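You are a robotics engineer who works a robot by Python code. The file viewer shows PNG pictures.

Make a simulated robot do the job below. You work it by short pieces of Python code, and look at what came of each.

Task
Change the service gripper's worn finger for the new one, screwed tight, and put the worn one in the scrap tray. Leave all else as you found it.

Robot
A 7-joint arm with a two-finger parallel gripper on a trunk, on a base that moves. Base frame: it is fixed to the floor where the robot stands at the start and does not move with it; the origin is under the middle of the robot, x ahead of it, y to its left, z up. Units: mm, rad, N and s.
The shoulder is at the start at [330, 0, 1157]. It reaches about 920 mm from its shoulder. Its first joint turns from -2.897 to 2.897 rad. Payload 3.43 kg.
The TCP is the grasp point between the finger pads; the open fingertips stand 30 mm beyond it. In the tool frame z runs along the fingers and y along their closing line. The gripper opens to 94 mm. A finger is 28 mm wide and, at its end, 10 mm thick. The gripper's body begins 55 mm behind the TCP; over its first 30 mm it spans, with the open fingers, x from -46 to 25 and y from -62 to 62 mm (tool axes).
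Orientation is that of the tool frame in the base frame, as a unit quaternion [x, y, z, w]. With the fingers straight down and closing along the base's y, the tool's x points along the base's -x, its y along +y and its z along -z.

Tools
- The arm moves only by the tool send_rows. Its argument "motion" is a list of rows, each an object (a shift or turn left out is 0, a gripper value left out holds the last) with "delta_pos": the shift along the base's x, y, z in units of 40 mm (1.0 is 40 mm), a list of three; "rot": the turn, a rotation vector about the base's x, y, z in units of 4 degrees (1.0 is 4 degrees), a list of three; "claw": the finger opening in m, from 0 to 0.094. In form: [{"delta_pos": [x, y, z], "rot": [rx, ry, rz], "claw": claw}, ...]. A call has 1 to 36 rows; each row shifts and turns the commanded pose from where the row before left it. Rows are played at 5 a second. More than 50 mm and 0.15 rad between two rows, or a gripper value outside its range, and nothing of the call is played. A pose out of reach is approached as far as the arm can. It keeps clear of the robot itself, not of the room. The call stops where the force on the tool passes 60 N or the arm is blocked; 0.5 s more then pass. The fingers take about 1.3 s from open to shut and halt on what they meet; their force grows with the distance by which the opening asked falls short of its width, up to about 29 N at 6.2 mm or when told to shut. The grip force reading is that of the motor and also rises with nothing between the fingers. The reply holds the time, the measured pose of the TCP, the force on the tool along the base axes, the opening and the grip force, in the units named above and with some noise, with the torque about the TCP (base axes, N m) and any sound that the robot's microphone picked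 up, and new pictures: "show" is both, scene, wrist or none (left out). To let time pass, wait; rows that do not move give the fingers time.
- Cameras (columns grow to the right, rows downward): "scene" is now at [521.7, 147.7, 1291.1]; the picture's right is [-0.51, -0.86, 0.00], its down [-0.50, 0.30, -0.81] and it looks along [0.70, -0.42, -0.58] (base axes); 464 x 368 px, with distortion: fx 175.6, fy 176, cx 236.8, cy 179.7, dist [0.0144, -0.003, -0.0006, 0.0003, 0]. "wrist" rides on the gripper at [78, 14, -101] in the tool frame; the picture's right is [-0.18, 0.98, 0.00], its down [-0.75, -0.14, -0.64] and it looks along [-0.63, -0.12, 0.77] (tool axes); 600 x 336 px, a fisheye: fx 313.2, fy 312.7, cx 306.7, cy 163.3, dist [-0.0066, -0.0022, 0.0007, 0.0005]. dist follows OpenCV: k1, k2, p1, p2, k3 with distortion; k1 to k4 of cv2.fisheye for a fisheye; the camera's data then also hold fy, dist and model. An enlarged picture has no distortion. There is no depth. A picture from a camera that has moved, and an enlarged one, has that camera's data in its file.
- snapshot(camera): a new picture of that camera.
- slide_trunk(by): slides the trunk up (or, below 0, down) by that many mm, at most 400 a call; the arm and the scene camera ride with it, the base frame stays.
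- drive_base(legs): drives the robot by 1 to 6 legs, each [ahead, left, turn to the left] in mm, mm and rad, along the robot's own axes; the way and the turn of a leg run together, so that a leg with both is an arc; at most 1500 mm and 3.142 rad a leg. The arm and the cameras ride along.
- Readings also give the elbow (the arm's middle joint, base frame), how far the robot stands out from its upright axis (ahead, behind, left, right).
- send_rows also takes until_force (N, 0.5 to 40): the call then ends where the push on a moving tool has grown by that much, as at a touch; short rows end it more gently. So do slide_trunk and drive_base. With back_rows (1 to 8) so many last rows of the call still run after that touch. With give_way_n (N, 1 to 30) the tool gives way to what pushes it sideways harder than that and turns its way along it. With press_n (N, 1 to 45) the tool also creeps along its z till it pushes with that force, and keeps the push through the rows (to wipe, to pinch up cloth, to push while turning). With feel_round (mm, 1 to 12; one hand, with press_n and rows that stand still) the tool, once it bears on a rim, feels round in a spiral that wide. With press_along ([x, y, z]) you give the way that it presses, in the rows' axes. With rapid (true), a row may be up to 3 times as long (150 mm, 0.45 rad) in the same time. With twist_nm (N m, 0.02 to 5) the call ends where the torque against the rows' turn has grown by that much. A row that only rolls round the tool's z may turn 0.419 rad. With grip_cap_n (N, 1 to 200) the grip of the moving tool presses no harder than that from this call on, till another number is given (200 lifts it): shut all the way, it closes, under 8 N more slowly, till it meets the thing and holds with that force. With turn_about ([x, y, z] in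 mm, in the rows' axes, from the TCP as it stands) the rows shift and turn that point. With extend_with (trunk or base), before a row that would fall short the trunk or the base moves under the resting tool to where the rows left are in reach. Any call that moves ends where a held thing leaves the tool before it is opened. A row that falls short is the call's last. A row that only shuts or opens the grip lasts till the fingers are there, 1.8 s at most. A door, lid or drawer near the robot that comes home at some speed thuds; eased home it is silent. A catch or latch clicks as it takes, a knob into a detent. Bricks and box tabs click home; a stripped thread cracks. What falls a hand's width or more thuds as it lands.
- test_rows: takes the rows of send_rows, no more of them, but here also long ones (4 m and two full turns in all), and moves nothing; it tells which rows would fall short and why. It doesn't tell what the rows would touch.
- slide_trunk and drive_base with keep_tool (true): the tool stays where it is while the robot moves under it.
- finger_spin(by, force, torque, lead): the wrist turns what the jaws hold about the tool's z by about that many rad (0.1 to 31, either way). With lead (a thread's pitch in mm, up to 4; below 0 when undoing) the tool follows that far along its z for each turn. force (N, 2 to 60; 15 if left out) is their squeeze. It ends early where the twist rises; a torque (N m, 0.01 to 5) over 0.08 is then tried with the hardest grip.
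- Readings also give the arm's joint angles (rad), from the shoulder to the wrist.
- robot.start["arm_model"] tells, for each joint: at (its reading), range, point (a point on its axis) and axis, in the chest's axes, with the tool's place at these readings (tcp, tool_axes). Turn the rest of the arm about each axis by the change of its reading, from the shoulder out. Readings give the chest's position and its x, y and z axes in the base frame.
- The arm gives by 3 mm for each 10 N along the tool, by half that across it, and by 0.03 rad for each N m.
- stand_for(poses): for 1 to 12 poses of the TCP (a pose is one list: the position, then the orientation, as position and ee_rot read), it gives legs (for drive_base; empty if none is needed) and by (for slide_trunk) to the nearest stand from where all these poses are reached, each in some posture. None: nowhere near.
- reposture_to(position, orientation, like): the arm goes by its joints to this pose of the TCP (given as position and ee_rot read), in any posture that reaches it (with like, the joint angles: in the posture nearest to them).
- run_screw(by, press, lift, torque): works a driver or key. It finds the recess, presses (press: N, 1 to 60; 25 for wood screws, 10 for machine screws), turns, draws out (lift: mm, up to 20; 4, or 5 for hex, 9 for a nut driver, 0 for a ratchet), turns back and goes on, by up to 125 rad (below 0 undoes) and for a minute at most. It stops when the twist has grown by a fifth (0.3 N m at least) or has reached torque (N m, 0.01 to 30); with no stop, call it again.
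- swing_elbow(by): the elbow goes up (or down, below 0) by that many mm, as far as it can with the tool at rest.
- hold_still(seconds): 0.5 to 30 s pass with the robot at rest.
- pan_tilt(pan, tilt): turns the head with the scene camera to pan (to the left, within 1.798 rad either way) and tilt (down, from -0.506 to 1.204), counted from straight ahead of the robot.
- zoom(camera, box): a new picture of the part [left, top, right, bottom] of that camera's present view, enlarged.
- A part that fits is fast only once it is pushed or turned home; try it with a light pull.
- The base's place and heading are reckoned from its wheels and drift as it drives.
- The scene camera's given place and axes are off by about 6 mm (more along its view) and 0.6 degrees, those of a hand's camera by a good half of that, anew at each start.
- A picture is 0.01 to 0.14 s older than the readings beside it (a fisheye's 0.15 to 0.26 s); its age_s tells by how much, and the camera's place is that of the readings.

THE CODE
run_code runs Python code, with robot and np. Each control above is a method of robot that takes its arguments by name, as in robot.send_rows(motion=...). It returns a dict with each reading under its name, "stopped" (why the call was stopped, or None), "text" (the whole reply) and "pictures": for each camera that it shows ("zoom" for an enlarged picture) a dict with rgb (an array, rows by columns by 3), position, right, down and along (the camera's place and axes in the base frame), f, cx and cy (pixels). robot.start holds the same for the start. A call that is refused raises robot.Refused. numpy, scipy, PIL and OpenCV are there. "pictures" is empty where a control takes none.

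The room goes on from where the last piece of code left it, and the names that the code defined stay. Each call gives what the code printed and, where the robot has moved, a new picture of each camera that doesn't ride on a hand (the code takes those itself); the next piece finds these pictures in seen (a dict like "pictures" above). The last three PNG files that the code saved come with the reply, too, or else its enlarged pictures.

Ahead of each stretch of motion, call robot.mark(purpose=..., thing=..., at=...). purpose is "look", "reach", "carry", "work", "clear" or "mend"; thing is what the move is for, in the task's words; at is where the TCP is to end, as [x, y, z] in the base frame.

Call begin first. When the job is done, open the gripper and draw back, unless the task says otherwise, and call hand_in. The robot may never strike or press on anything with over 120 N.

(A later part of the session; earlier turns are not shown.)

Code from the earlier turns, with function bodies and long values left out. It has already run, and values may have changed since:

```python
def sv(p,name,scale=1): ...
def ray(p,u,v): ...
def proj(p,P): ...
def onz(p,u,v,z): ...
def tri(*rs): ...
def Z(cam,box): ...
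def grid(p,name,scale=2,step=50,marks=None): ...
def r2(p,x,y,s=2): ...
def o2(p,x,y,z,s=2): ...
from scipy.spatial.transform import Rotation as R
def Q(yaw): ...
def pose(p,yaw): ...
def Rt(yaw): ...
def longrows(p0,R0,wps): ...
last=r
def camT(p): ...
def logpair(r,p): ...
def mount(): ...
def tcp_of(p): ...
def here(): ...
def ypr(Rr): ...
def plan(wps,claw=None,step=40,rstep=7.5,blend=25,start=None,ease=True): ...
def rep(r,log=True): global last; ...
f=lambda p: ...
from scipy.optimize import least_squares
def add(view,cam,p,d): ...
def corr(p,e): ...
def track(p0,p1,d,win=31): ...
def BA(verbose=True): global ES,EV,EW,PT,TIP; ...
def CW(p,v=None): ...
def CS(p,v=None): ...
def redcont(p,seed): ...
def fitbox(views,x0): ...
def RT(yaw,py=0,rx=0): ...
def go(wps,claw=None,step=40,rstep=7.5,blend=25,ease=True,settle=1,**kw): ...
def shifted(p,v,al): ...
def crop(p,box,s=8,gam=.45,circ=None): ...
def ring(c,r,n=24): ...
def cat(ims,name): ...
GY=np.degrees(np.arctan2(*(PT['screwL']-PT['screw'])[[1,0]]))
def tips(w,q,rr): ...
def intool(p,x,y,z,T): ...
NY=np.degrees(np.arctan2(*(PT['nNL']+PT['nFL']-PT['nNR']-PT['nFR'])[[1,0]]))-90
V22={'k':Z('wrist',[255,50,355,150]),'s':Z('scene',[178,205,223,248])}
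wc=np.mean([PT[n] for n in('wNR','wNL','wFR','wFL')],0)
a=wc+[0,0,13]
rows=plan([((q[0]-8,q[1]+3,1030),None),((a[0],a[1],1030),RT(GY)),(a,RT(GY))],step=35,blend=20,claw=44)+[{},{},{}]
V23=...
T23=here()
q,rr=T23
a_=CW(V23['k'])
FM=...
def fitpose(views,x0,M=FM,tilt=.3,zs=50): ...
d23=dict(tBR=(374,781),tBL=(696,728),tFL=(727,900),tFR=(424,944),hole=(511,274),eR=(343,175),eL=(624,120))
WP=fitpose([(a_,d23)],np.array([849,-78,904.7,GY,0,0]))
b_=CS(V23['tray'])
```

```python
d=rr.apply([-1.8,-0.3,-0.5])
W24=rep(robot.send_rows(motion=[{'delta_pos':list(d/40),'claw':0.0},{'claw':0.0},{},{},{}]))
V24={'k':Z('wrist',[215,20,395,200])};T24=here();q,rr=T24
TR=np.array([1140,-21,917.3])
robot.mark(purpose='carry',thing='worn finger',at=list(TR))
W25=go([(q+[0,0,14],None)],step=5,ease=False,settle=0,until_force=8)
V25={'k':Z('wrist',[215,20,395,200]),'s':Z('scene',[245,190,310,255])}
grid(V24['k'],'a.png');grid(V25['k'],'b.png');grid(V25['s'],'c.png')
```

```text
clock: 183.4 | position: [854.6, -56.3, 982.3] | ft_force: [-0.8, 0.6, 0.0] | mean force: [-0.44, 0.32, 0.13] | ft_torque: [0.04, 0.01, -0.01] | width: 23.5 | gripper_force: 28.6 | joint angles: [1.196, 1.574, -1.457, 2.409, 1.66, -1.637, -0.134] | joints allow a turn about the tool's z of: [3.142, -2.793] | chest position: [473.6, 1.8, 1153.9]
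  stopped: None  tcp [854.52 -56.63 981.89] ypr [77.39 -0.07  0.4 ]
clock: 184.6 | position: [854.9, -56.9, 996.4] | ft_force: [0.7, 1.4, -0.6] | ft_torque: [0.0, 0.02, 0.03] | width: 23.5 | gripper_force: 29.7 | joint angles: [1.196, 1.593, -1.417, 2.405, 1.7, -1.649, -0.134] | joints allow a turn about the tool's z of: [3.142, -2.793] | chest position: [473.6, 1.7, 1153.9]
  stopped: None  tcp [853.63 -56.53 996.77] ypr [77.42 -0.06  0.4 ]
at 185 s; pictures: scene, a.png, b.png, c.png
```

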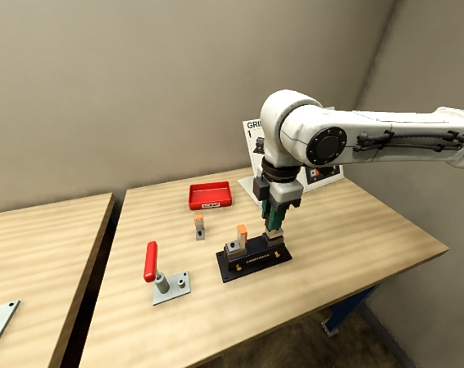

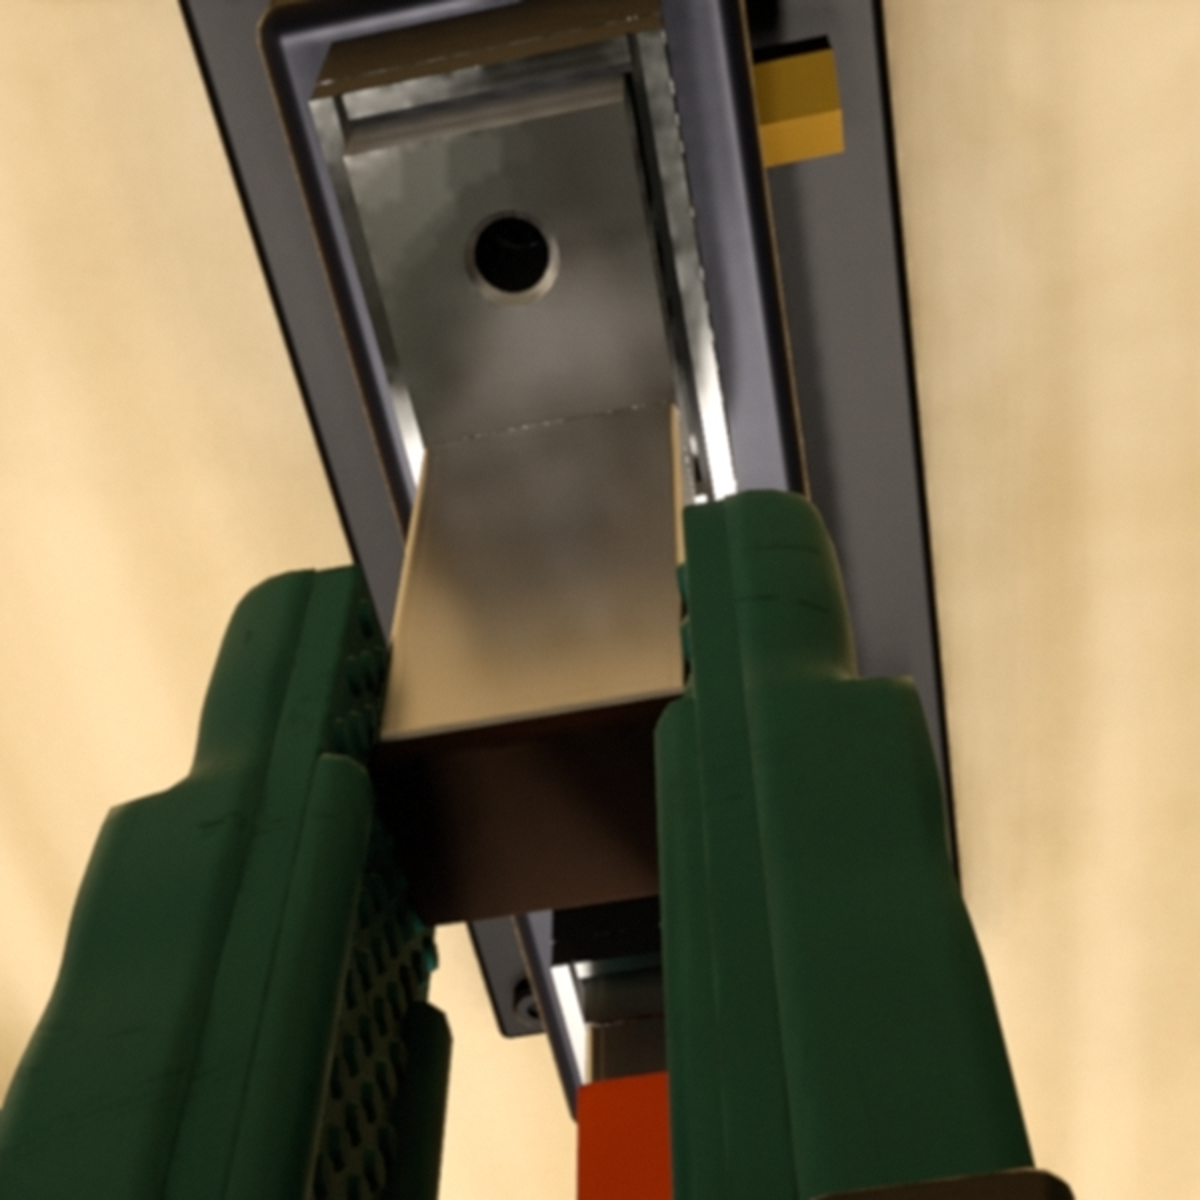

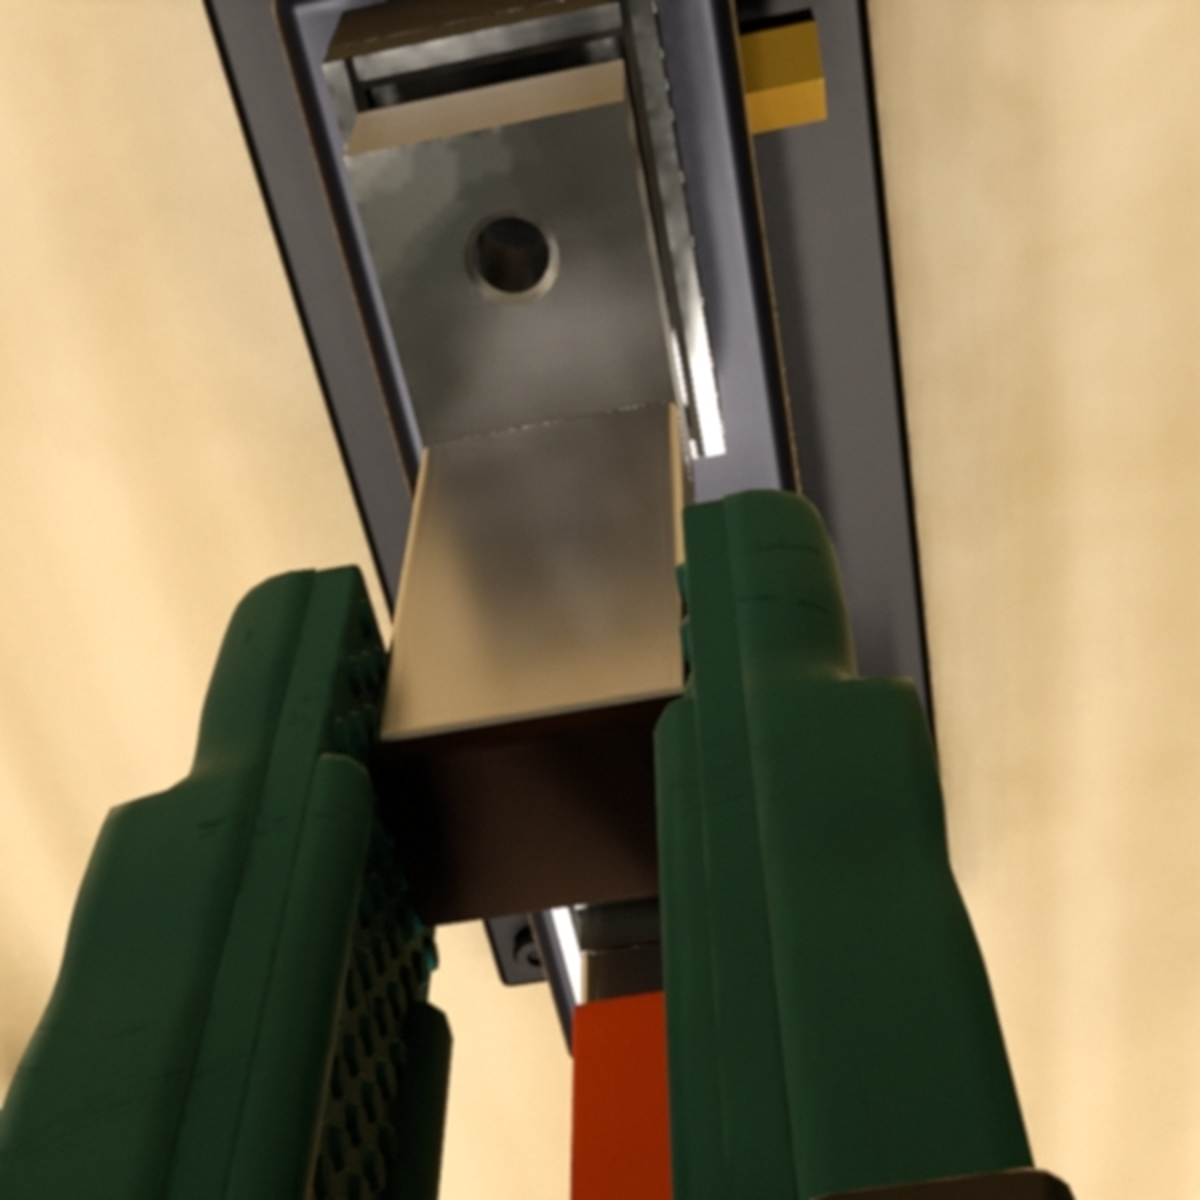

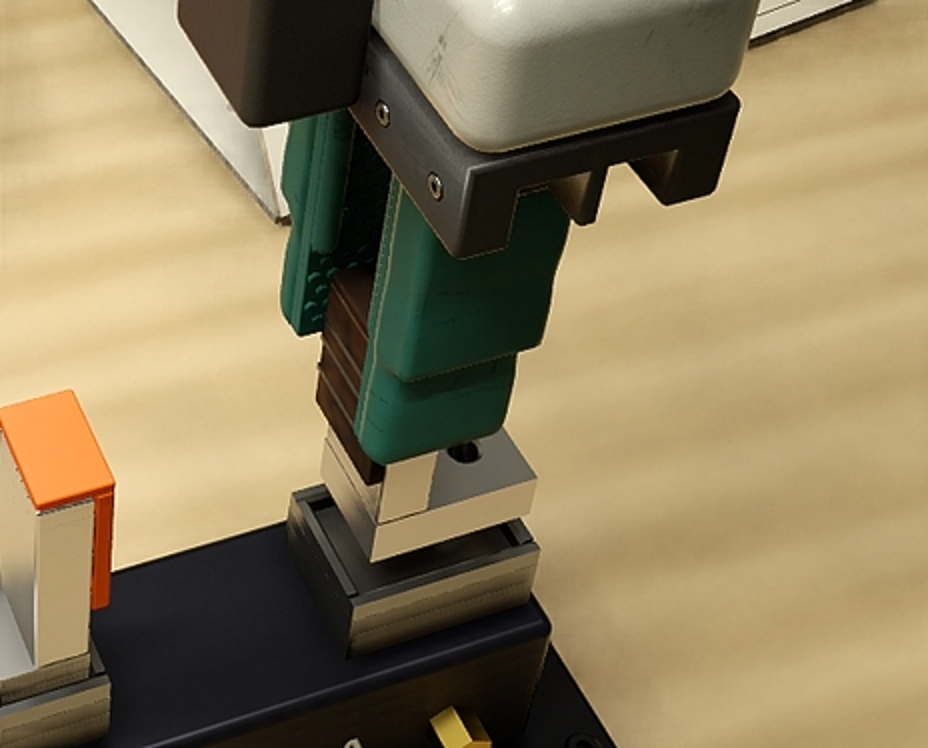

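```python
q,rr=here()
W26=go([(q+[5,-3,18],None),((TR[0],TR[1],1005),RT(NY)),((TR[0],TR[1],928),RT(NY))],step=35,blend=25,settle=0)
if W26 is not None and last['stopped'] is None:
    q,rr=here()
    W26=go([((q[0],q[1],912),None)],step=3,ease=False,settle=0,until_force=3)
V26={'k':Z('wrist',[180,0,440,240]),'s':Z('scene',[170,150,260,230]),'p':Z('scene',[258,215,298,252])}
grid(V26['k'],'a.png');grid(V26['s'],'b.png');grid(V26['p'],'c.png')
```

```text
clock: 189.0 | position: [1140.4, -20.5, 929.5] | ft_force: [0.9, 0.7, -0.2] | ft_torque: [-0.01, 0.0, 0.01] | width: 23.5 | gripper_force: 28.9 | joint angles: [0.492, 1.559, -1.613, 1.148, 1.574, -1.532, 1.058] | joints allow a turn about the tool's z of: [1.92, -4.014] | chest position: [473.7, 1.8, 1154.2]
  stopped: None  tcp [1141.08  -20.87  928.51] ypr [-22.81   0.22  -0.25]
clock: 190.6 | position: [1140.8, -20.8, 919.8] | ft_force: [-0.2, -0.5, -1.4] | ft_torque: [-0.03, 0.0, -0.03] | width: 23.5 | gripper_force: 29.1 | joint angles: [0.492, 1.543, -1.614, 1.154, 1.562, -1.524, 1.059] | joints allow a turn about the tool's z of: [1.92, -4.014] | chest position: [473.7, 1.8, 1154.1] | stopped in row 5: the force on the tool changed by as much as was asked; the commanded pose now lies on the row's line, as far along as the tool got
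  stopped: stopped in row 5: the force on the tool changed by as much as was asked; the commanded pose now lies on the row's line, as far along as the tool got  tcp [1140.18  -20.62  920.58] ypr [-22.91   0.19  -0.21]
at 191 s; pictures: scene, a.png, b.png, c.png
```

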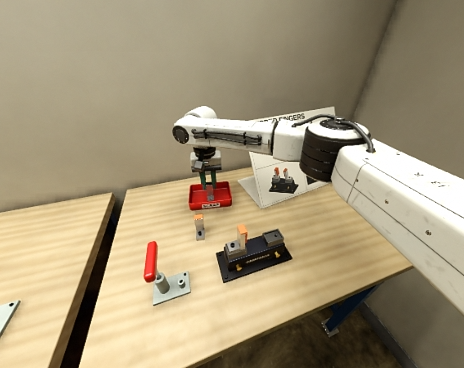

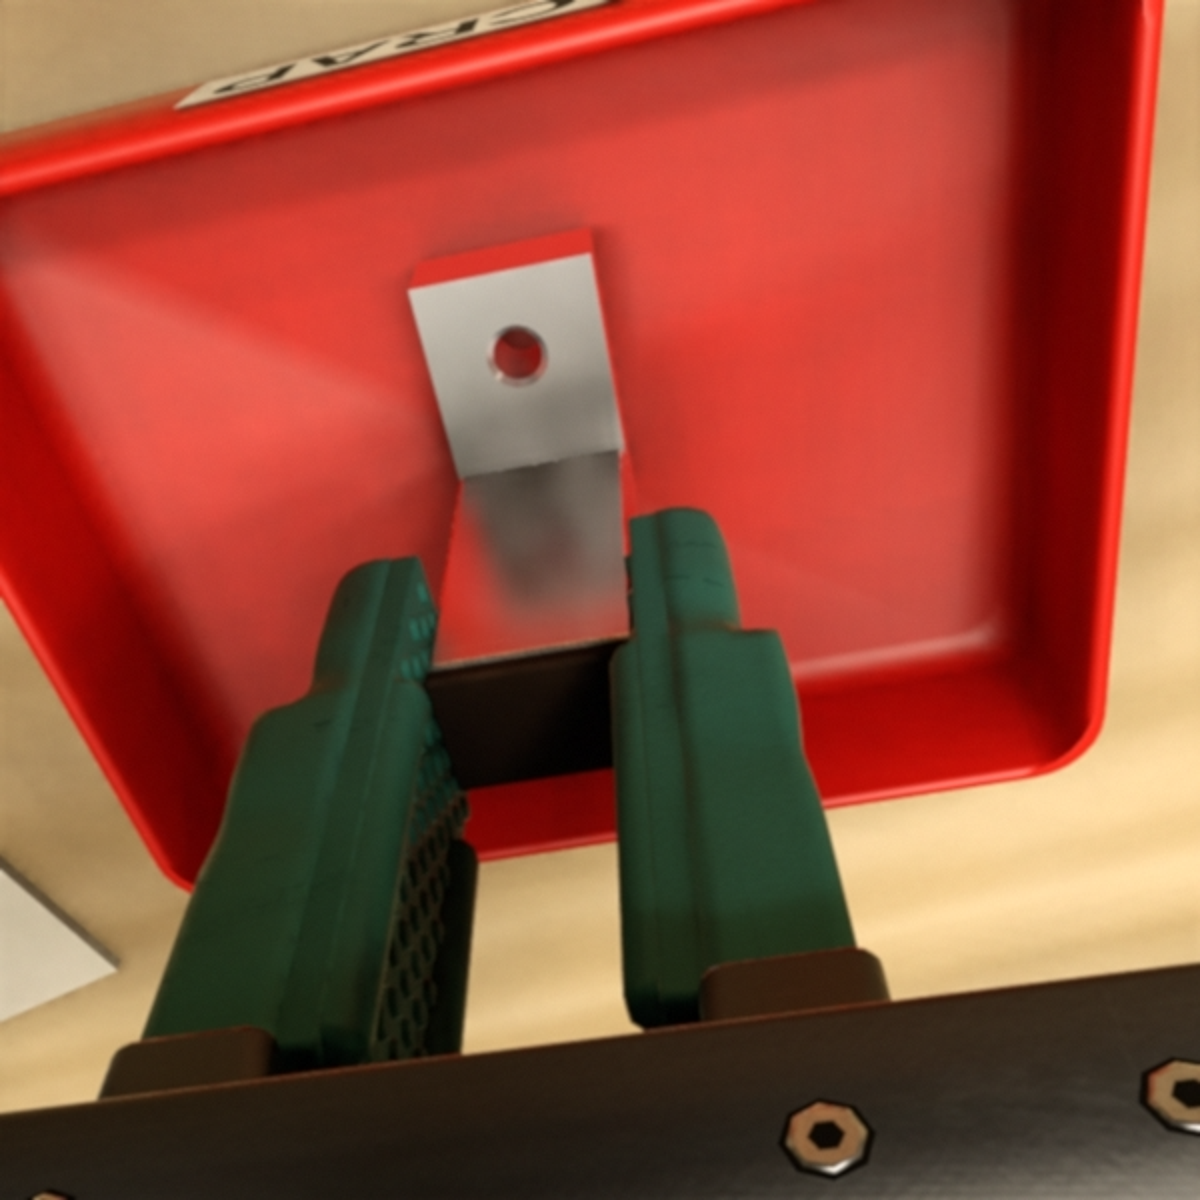

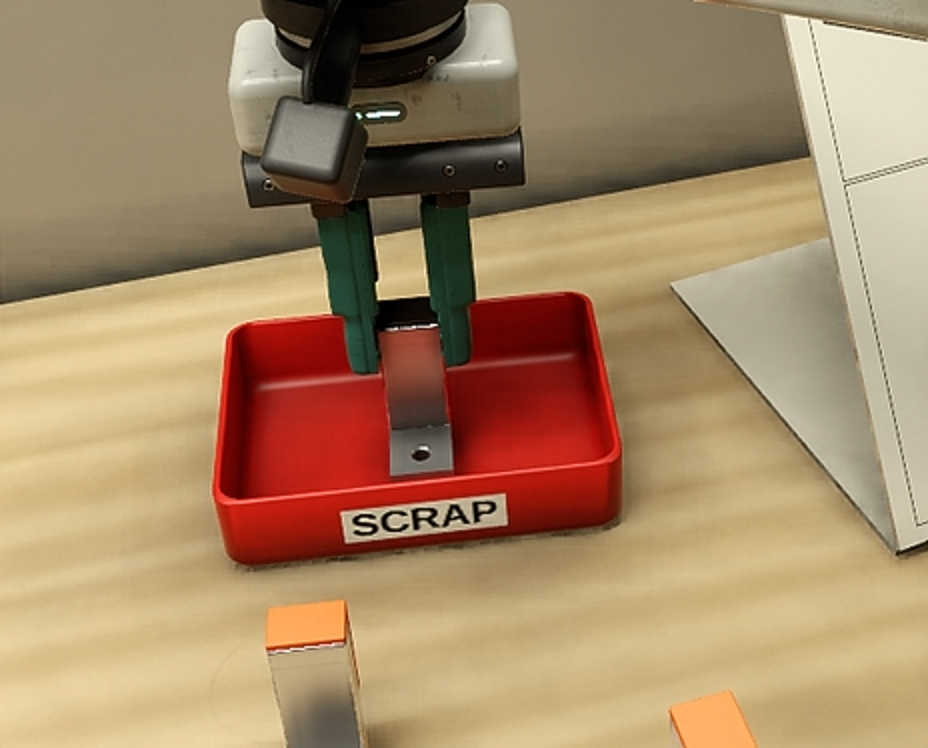

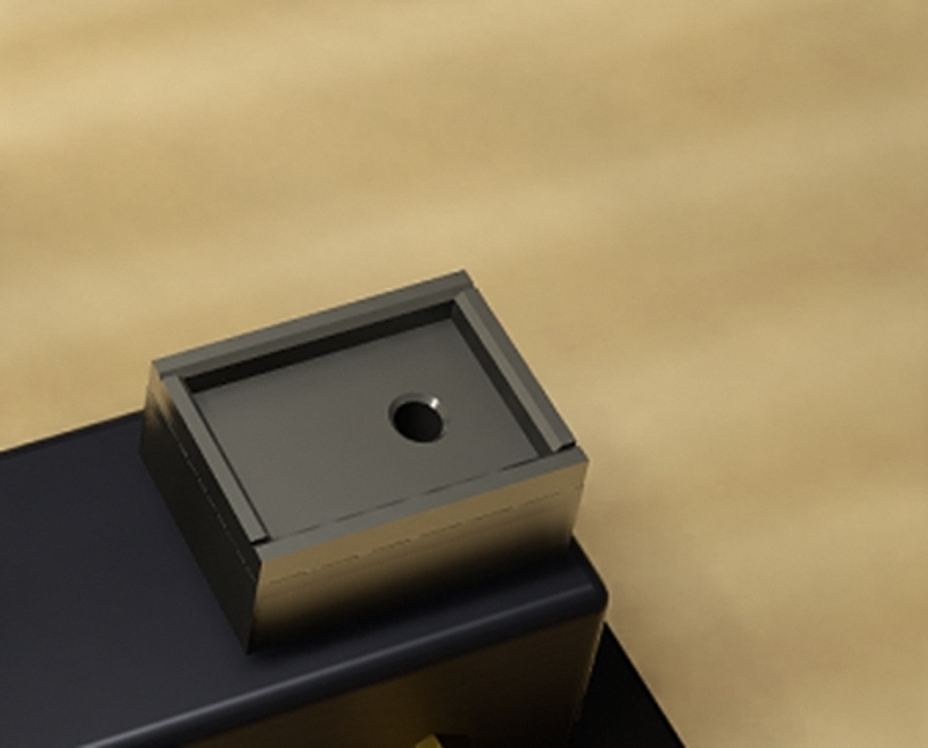

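```python
q,rr=here()
robot.mark(purpose='clear',thing='worn finger',at=[q[0],q[1],965])
rep(robot.send_rows(motion=[{'claw':0.044}]),False)
nc=np.mean([PT[n] for n in('nNR','nNL','nFR','nFL')],0)+[-.7,.4,0];a=nc+[0,0,13.5];print(a)
robot.mark(purpose='reach',thing='new finger',at=list(a))
W27=go([((q[0],q[1],965),None),((a[0],a[1],965),RT(NY)),(a,RT(NY))],step=30,blend=20,settle=3)
V27={'k':Z('wrist',[215,20,395,200]),'s':Z('scene',[170,165,250,245])}
grid(V27['k'],'a.png');grid(V27['s'],'b.png')
```

```text
clock: 191.5 | position: [1141.0, -20.8, 919.3] | ft_force: [-0.8, -0.4, 0.2] | mean force: [0.28, -0.02, -0.08] | ft_torque: [0.02, -0.04, 0.03] | width: 43.4 | gripper_force: 0.1 | joint angles: [0.492, 1.543, -1.614, 1.15, 1.562, -1.524, 1.059] | joints allow a turn about the tool's z of: [1.92, -4.014] | chest position: [473.7, 1.8, 1154.2]
  stopped: None  tcp [1140.46  -20.62  920.07] ypr [-22.91   0.2   -0.21]
[1014.07   68.71  916.99]
clock: 194.2 | position: [1013.1, 65.8, 917.9] | ft_force: [-0.2, 0.3, 0.1] | mean force: [0.41, -0.04, 0.16] | ft_torque: [-0.02, 0.01, 0.02] | width: 43.4 | gripper_force: 0.0 | joint angles: [0.658, 1.538, -1.627, 1.82, 1.529, -1.522, 1.562] | joints allow a turn about the tool's z of: [1.396, -4.538] | chest position: [473.6, 1.8, 1154.2]
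  stopped: None  tcp [1013.61   67.14  917.27] ypr [-22.79   0.15   0.29]
at 194 s; pictures: scene, a.png, b.png
```

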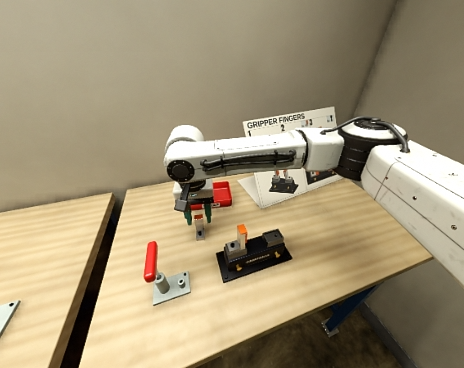

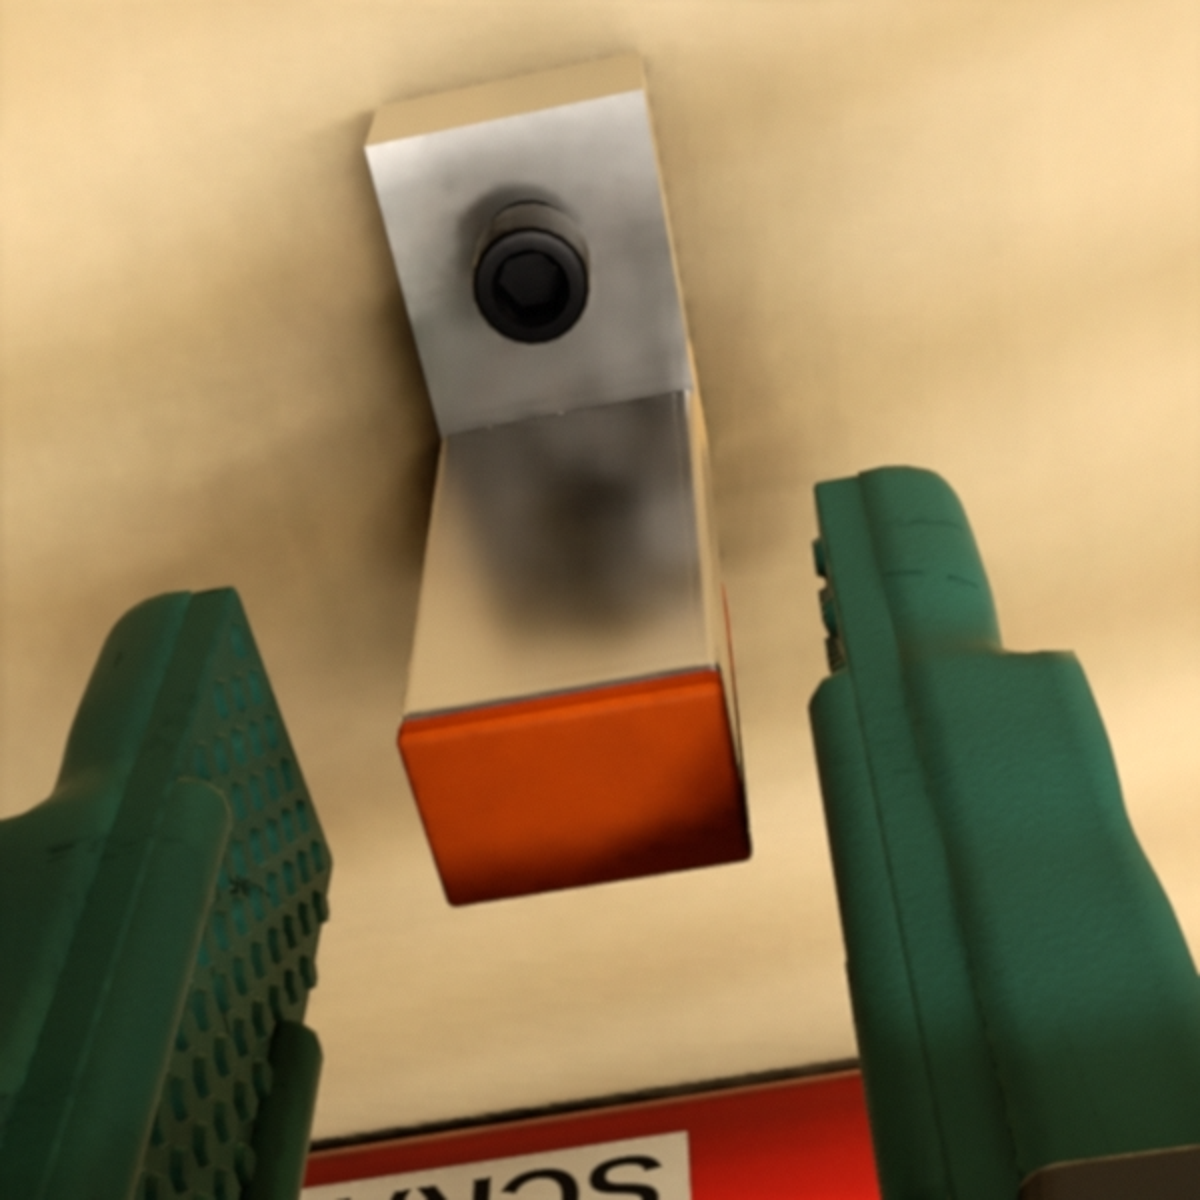

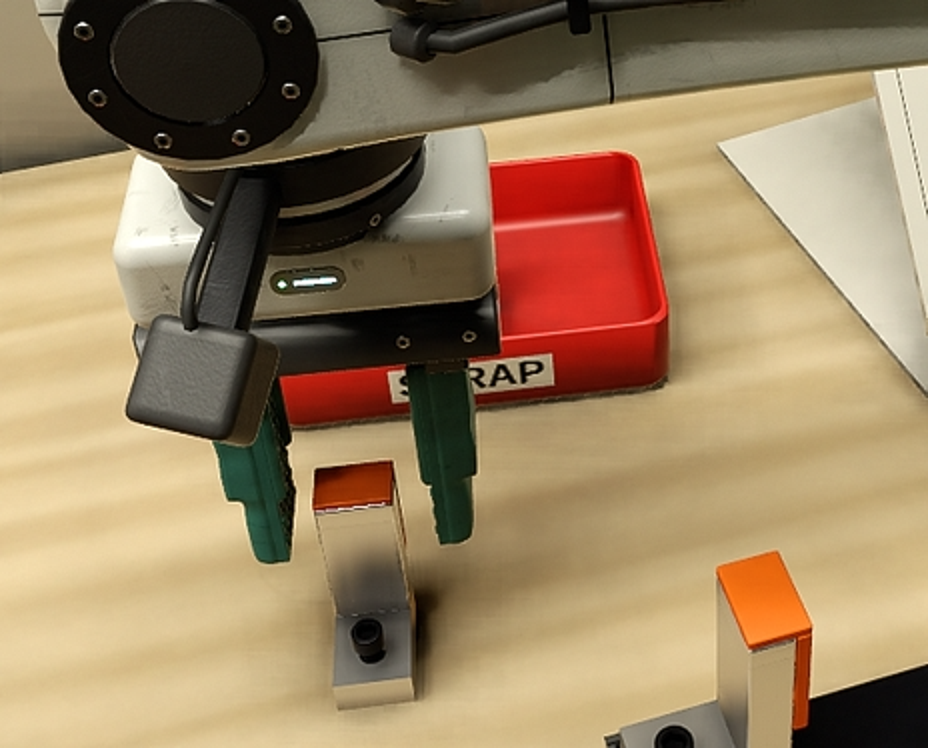

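```python
T27=here();q,rr=T27;a_=CW(V27['k'])
NP=fitpose([(a_,dict(tBR=(398,740),tBL=(720,684),tFL=(751,858),tFR=(451,906),eR=(365,149),eL=(644,91)))],np.array([993,78,838.4,NY,0,0]))
e=rr.inv().apply(NP[0]+NP[1].apply([23,0,64])-q);print(e)
d=rr.apply([0,e[1],e[2]-13.5])
W28=rep(robot.send_rows(motion=[{'delta_pos':list(d/40)},{'claw':0.0},{},{},{}]))
V28={'k':Z('wrist',[215,20,395,200])};T28=here()
grid(V28['k'],'a.png')
```

```text
pose [993.97  77.76 838.09 -22.76   0.02   0.2 ] res px [ 0.  -1.2  0.6  0.4  0.8  0.4 -0.6 -0.  -0.  -0.  -1.   0.5]
[-0.95  1.93 15.22]
clock: 195.9 | position: [1015.2, 69.8, 915.8] | ft_force: [0.6, 0.2, -0.6] | mean force: [-0.11, -0.04, 0.02] | ft_torque: [0.01, -0.02, 0.0] | width: 23.4 | gripper_force: 28.6 | joint angles: [0.649, 1.548, -1.642, 1.813, 1.536, -1.503, 1.564] | joints allow a turn about the tool's z of: [1.396, -4.538] | chest position: [473.7, 1.8, 1154.4]
  stopped: None  tcp [1014.62   68.93  915.43] ypr [-22.74   0.18   0.17]
at 196 s; pictures: scene, a.png
```

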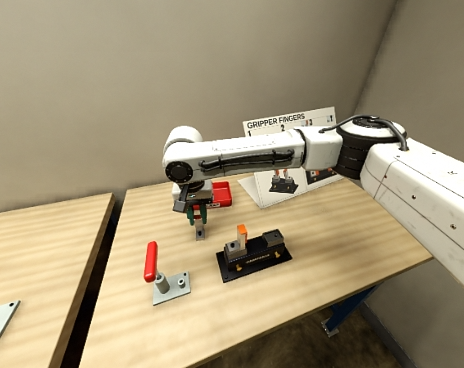

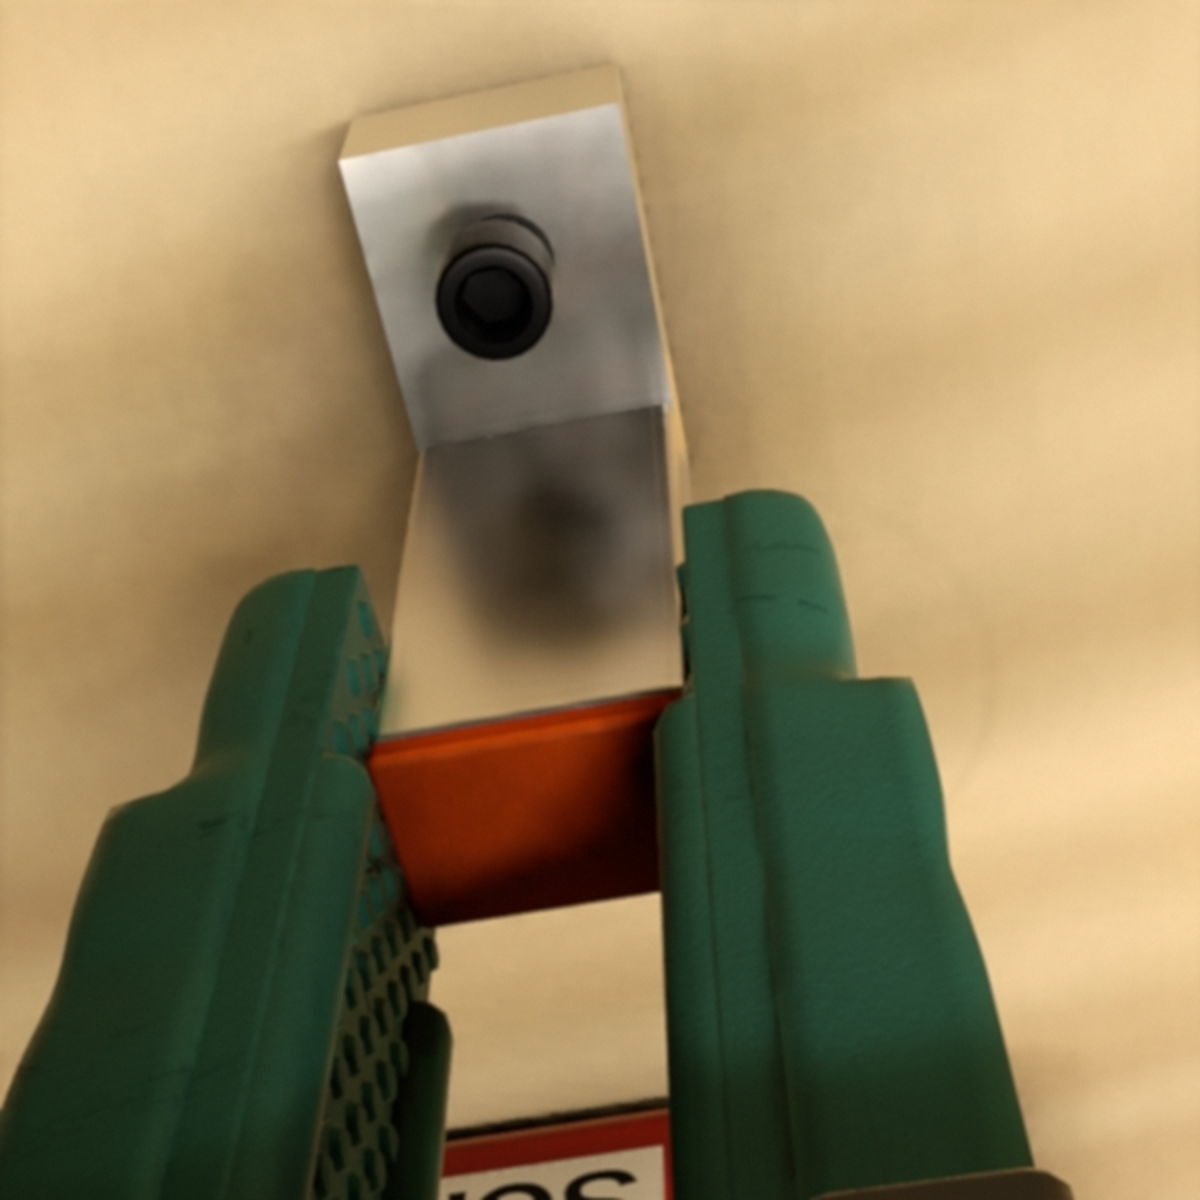

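```python
q,rr=T28
def inhand(P,T): return T[1].inv().apply(P[0]-T[0]),T[1].inv()*P[1]
P24=fitpose([(CW(V24['k']),dict(eR=(345,157),eL=(627,100),hole=(512,257),tFR=(428,927),kR=(426,447)))],np.array([849,-78,904.5,GY,0,0]),zs=.3)
P28=fitpose([(CW(V28['k']),dict(eR=(339,162),eL=(618,103),tBR=(370,762),tFR=(423,928),kR=(419,451)))],np.array([993,78,838.2,NY,0,0]),zs=.3)
H24=inhand(P24,T24);H28=inhand(P28,T28);print(H24[0],H28[0],np.degrees((H28[1]*H24[1].inv()).as_rotvec()))
RP=R.from_euler('z',77.3,degrees=True)*H28[1].inv();PP=P24[0]-RP.apply(H28[0]);print(PP,ypr(RP))
robot.mark(purpose='carry',thing='new finger',at=list(PP))
W29=go([((q[0],q[1],985),None),((940,-60,1020),RT(55)),((PP[0],PP[1],1018),RP),(PP+[0,0,14],RP)],step=30,blend=25,settle=3)
V29={'k':Z('wrist',[215,20,395,200]),'s':Z('scene',[245,190,310,255]),'k2':Z('wrist',[260,20,350,110])}
grid(V29['k'],'a.png');grid(V29['s'],'b.png');grid(V29['k2'],'c.png')
```

```text
pose [849.35 -77.68 904.66  77.47   0.22   0.13] res px [ 0.3  0.7 -1.  -0.2  1.8  2.6  1.1 -0.7 -2.4 -2.8]
pose [994.18  77.39 838.34 -22.47   0.05   0.1 ] res px [-0.2  1.2  0.5  1.2 -1.1 -1.   1.5  0.  -0.7 -1.7]
[22.22  0.43 77.08] [21.81 -0.21 77.18] [ 0.24 -0.47 -0.19]
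[854.11 -56.19 981.78] [77.03  0.05 -0.14]
clock: 200.2 | position: [853.3, -54.4, 997.0] | ft_force: [0.1, 0.1, -0.9] | mean force: [-0.12, -0.29, -0.95] | ft_torque: [0.0, 0.0, -0.02] | width: 23.4 | gripper_force: 29.1 | joint angles: [1.18, 1.571, -1.4, 2.4, 1.703, -1.688, -0.115] | joints allow a turn about the tool's z of: [3.142, -2.793] | chest position: [473.6, 1.7, 1153.6]
  stopped: None  tcp [854.8  -54.87 997.39] ypr [77.01  0.34  0.1 ]
at 200 s; pictures: scene, a.png, b.png, c.png
```

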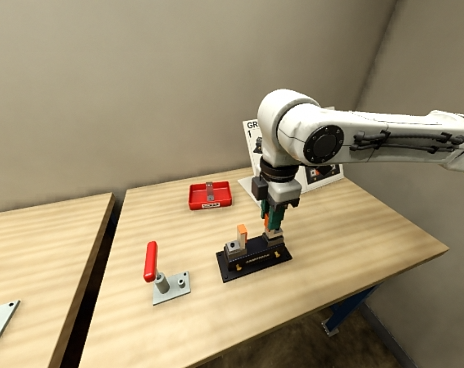

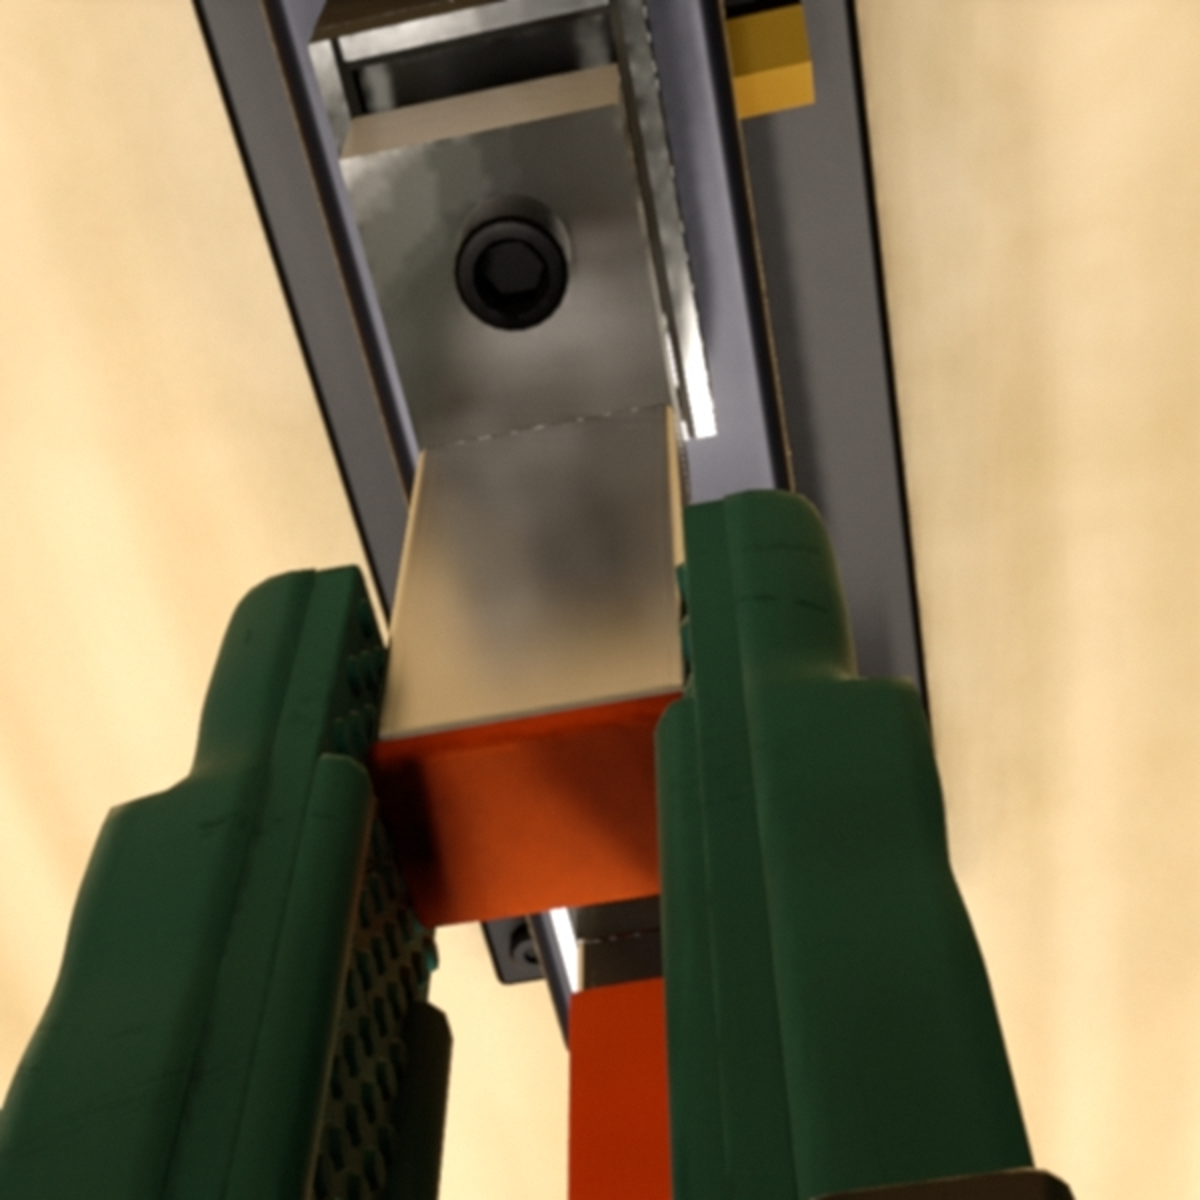

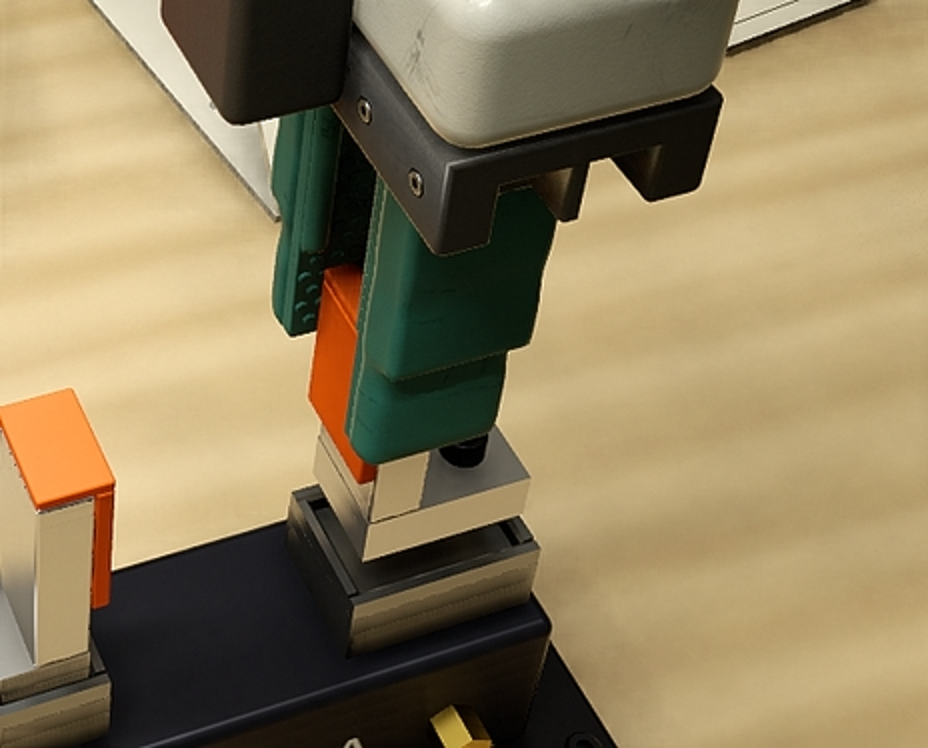

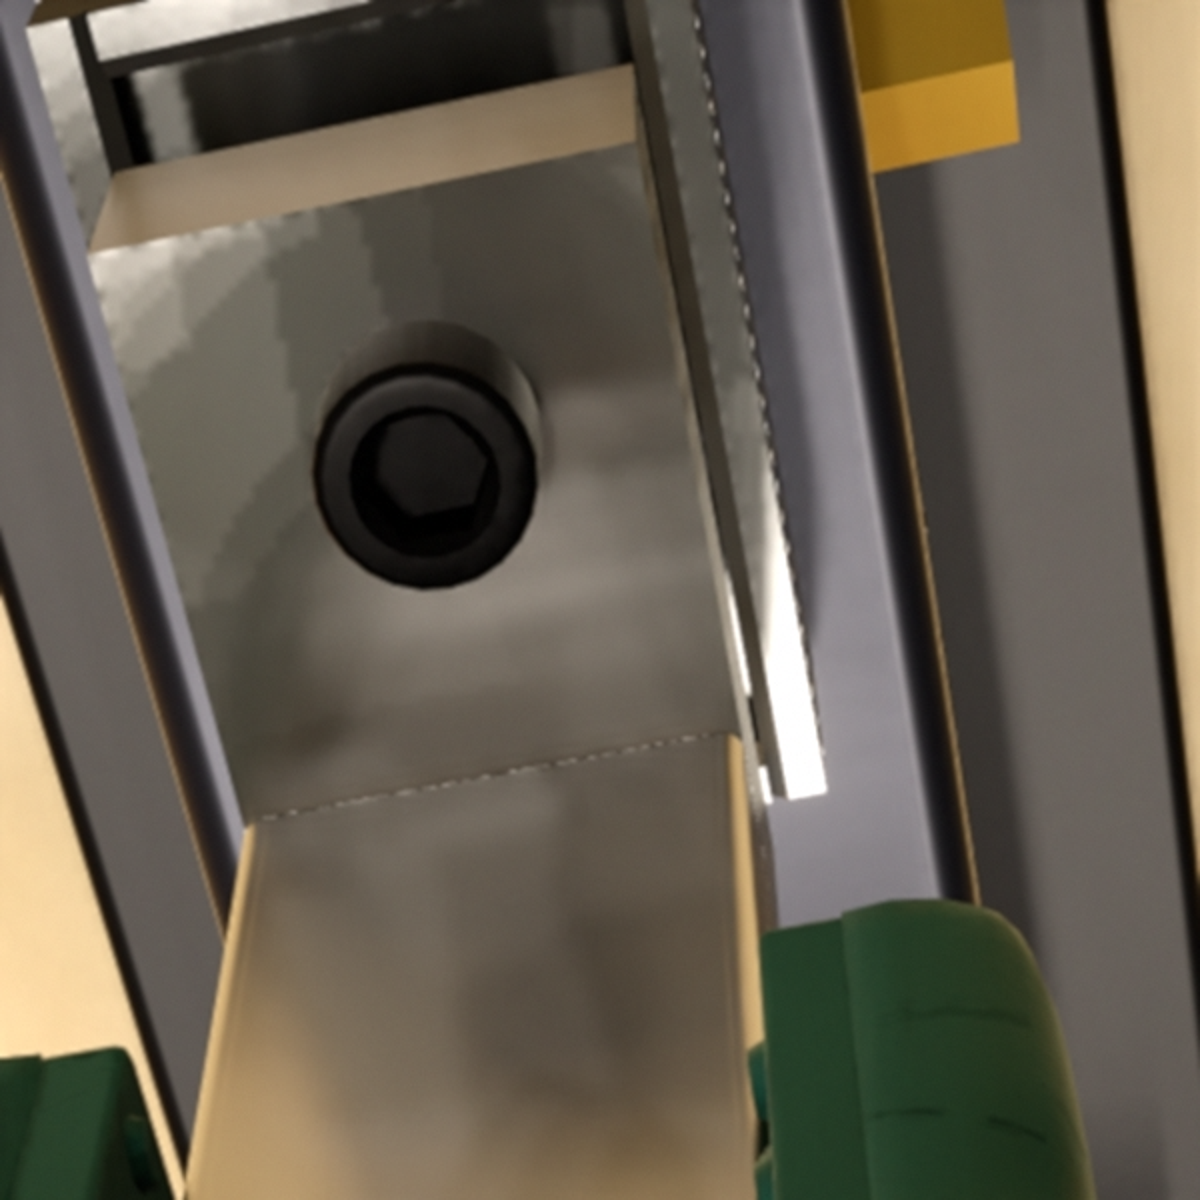

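```python
a_=CW(V23['k']);zr=WP[0][2]+5
A=o2(a_,305,116,zr);B=o2(a_,734,524,zr);print('ref',WP[1].inv().apply(A-WP[0]),WP[1].inv().apply(B-WP[0]),np.linalg.norm(A-B))
T29=here();q,rr=T29;a_=CW(V29['k'])
P29=(q+rr.apply(H28[0]),rr*H28[1]);print(P29[0],P29[1].as_euler('zyx',degrees=True),proj(a_,[P29[0]+P29[1].apply(FM[k]) for k in('eR','eL','kR')])*2+.5)
for zr in (909,909.7,910.5):
    A=o2(a_,308,44,zr);B=o2(a_,717,436,zr);print(zr,P29[1].inv().apply(A-P29[0]),P29[1].inv().apply(B-P29[0]),np.linalg.norm(A-B),(A+B)/2-P29[0]-P29[1].apply([8,0,0]))
b_=CS(V26['p']);C=[o2(b_,x,y,909.7) for x,y in((153,361),(465,269),(589,460),(260,560))];print(C,np.mean(C,0),o2(b_,418,418,904.7))
b_=CS(V29['s']);print(o2(b_,363,561,P29[0][2]),o2(b_,523,513,P29[0][2]),P29[0]+P29[1].apply([27,12,0]),P29[0]+P29[1].apply([-11,12,0]))
```

```text
ref [-14.26 -15.23   4.95] [30.56 15.79  5.1 ] 54.50591617303449
[849.64 -76.04 920.2 ] [77.28  0.29  0.24] [[339.42 162.99]
 [619.11 104.04]
 [418.89 449.15]]
909 [-15.61 -16.17 -11.06] [ 29.63  14.88 -11.38] 54.87173444542714 [  0.35  -1.06 -11.23]
909.7 [-15.76 -16.04 -10.36] [ 29.31  14.9  -10.68] 54.66746754207128 [  0.24  -1.27 -10.53]
910.5 [-15.92 -15.89  -9.57] [28.95 14.92 -9.88] 54.43401965252176 [ 0.1  -1.52 -9.73]
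[array([870.23, -51.43, 909.7 ]), array([860.5, -95.1, 909.7]), array([830.49, -88.37, 909.7 ]), array([840.65, -44.56, 909.7 ])] [850.47 -69.87 909.7 ] [848.65 -77.45 904.7 ]
[842.88 -47.46 920.2 ] [834.38 -84.45 920.2 ] [843.88 -47.06 920.35] [835.52 -84.13 920.24]
at 200 s; pictures: none, as the robot has not moved
```

```python
d=np.array([0.35,-1.35,0])
W30=go([(q+d+[0,0,-4],None),(q+d+[0,0,-8.3],None)],step=4,blend=1,ease=False,settle=3)
V30={'k':Z('wrist',[215,20,395,200]),'s':Z('scene',[255,210,300,252])}
T30=here();q,rr=T30;P30=(q+rr.apply(H28[0]),rr*H28[1]);print(P30[0],P30[1].as_euler('zyx',degrees=True))
mk=[P30[0]+P30[1].apply([8+sx*22.45,sy*15.5,0]) for sx in(-1,1) for sy in(-1,1)];mk=[[m[0],m[1],909.7] for m in mk]
print(proj(CW(V30['k']),mk)*2+.5)
grid(CW(V30['k']),'a.png',marks=mk);grid(CS(V30['s']),'b.png')
```

```text
clock: 201.5 | position: [854.5, -56.6, 987.6] | ft_force: [-0.2, -0.2, -0.2] | mean force: [0.07, -0.11, -0.84] | ft_torque: [0.0, 0.01, -0.03] | width: 23.4 | gripper_force: 28.7 | joint angles: [1.183, 1.555, -1.422, 2.402, 1.677, -1.684, -0.12] | joints allow a turn about the tool's z of: [3.142, -2.793] | chest position: [473.6, 1.7, 1153.5]
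  stopped: None  tcp [855.33 -55.91 988.33] ypr [76.91  0.39  0.01]
[850.07 -77.19 911.18] [77.17  0.33  0.15]
[[306.33  84.3 ]
 [649.69   9.44]
 [434.02 537.84]
 [729.08 482.37]]
at 202 s; pictures: scene, a.png, b.png
```

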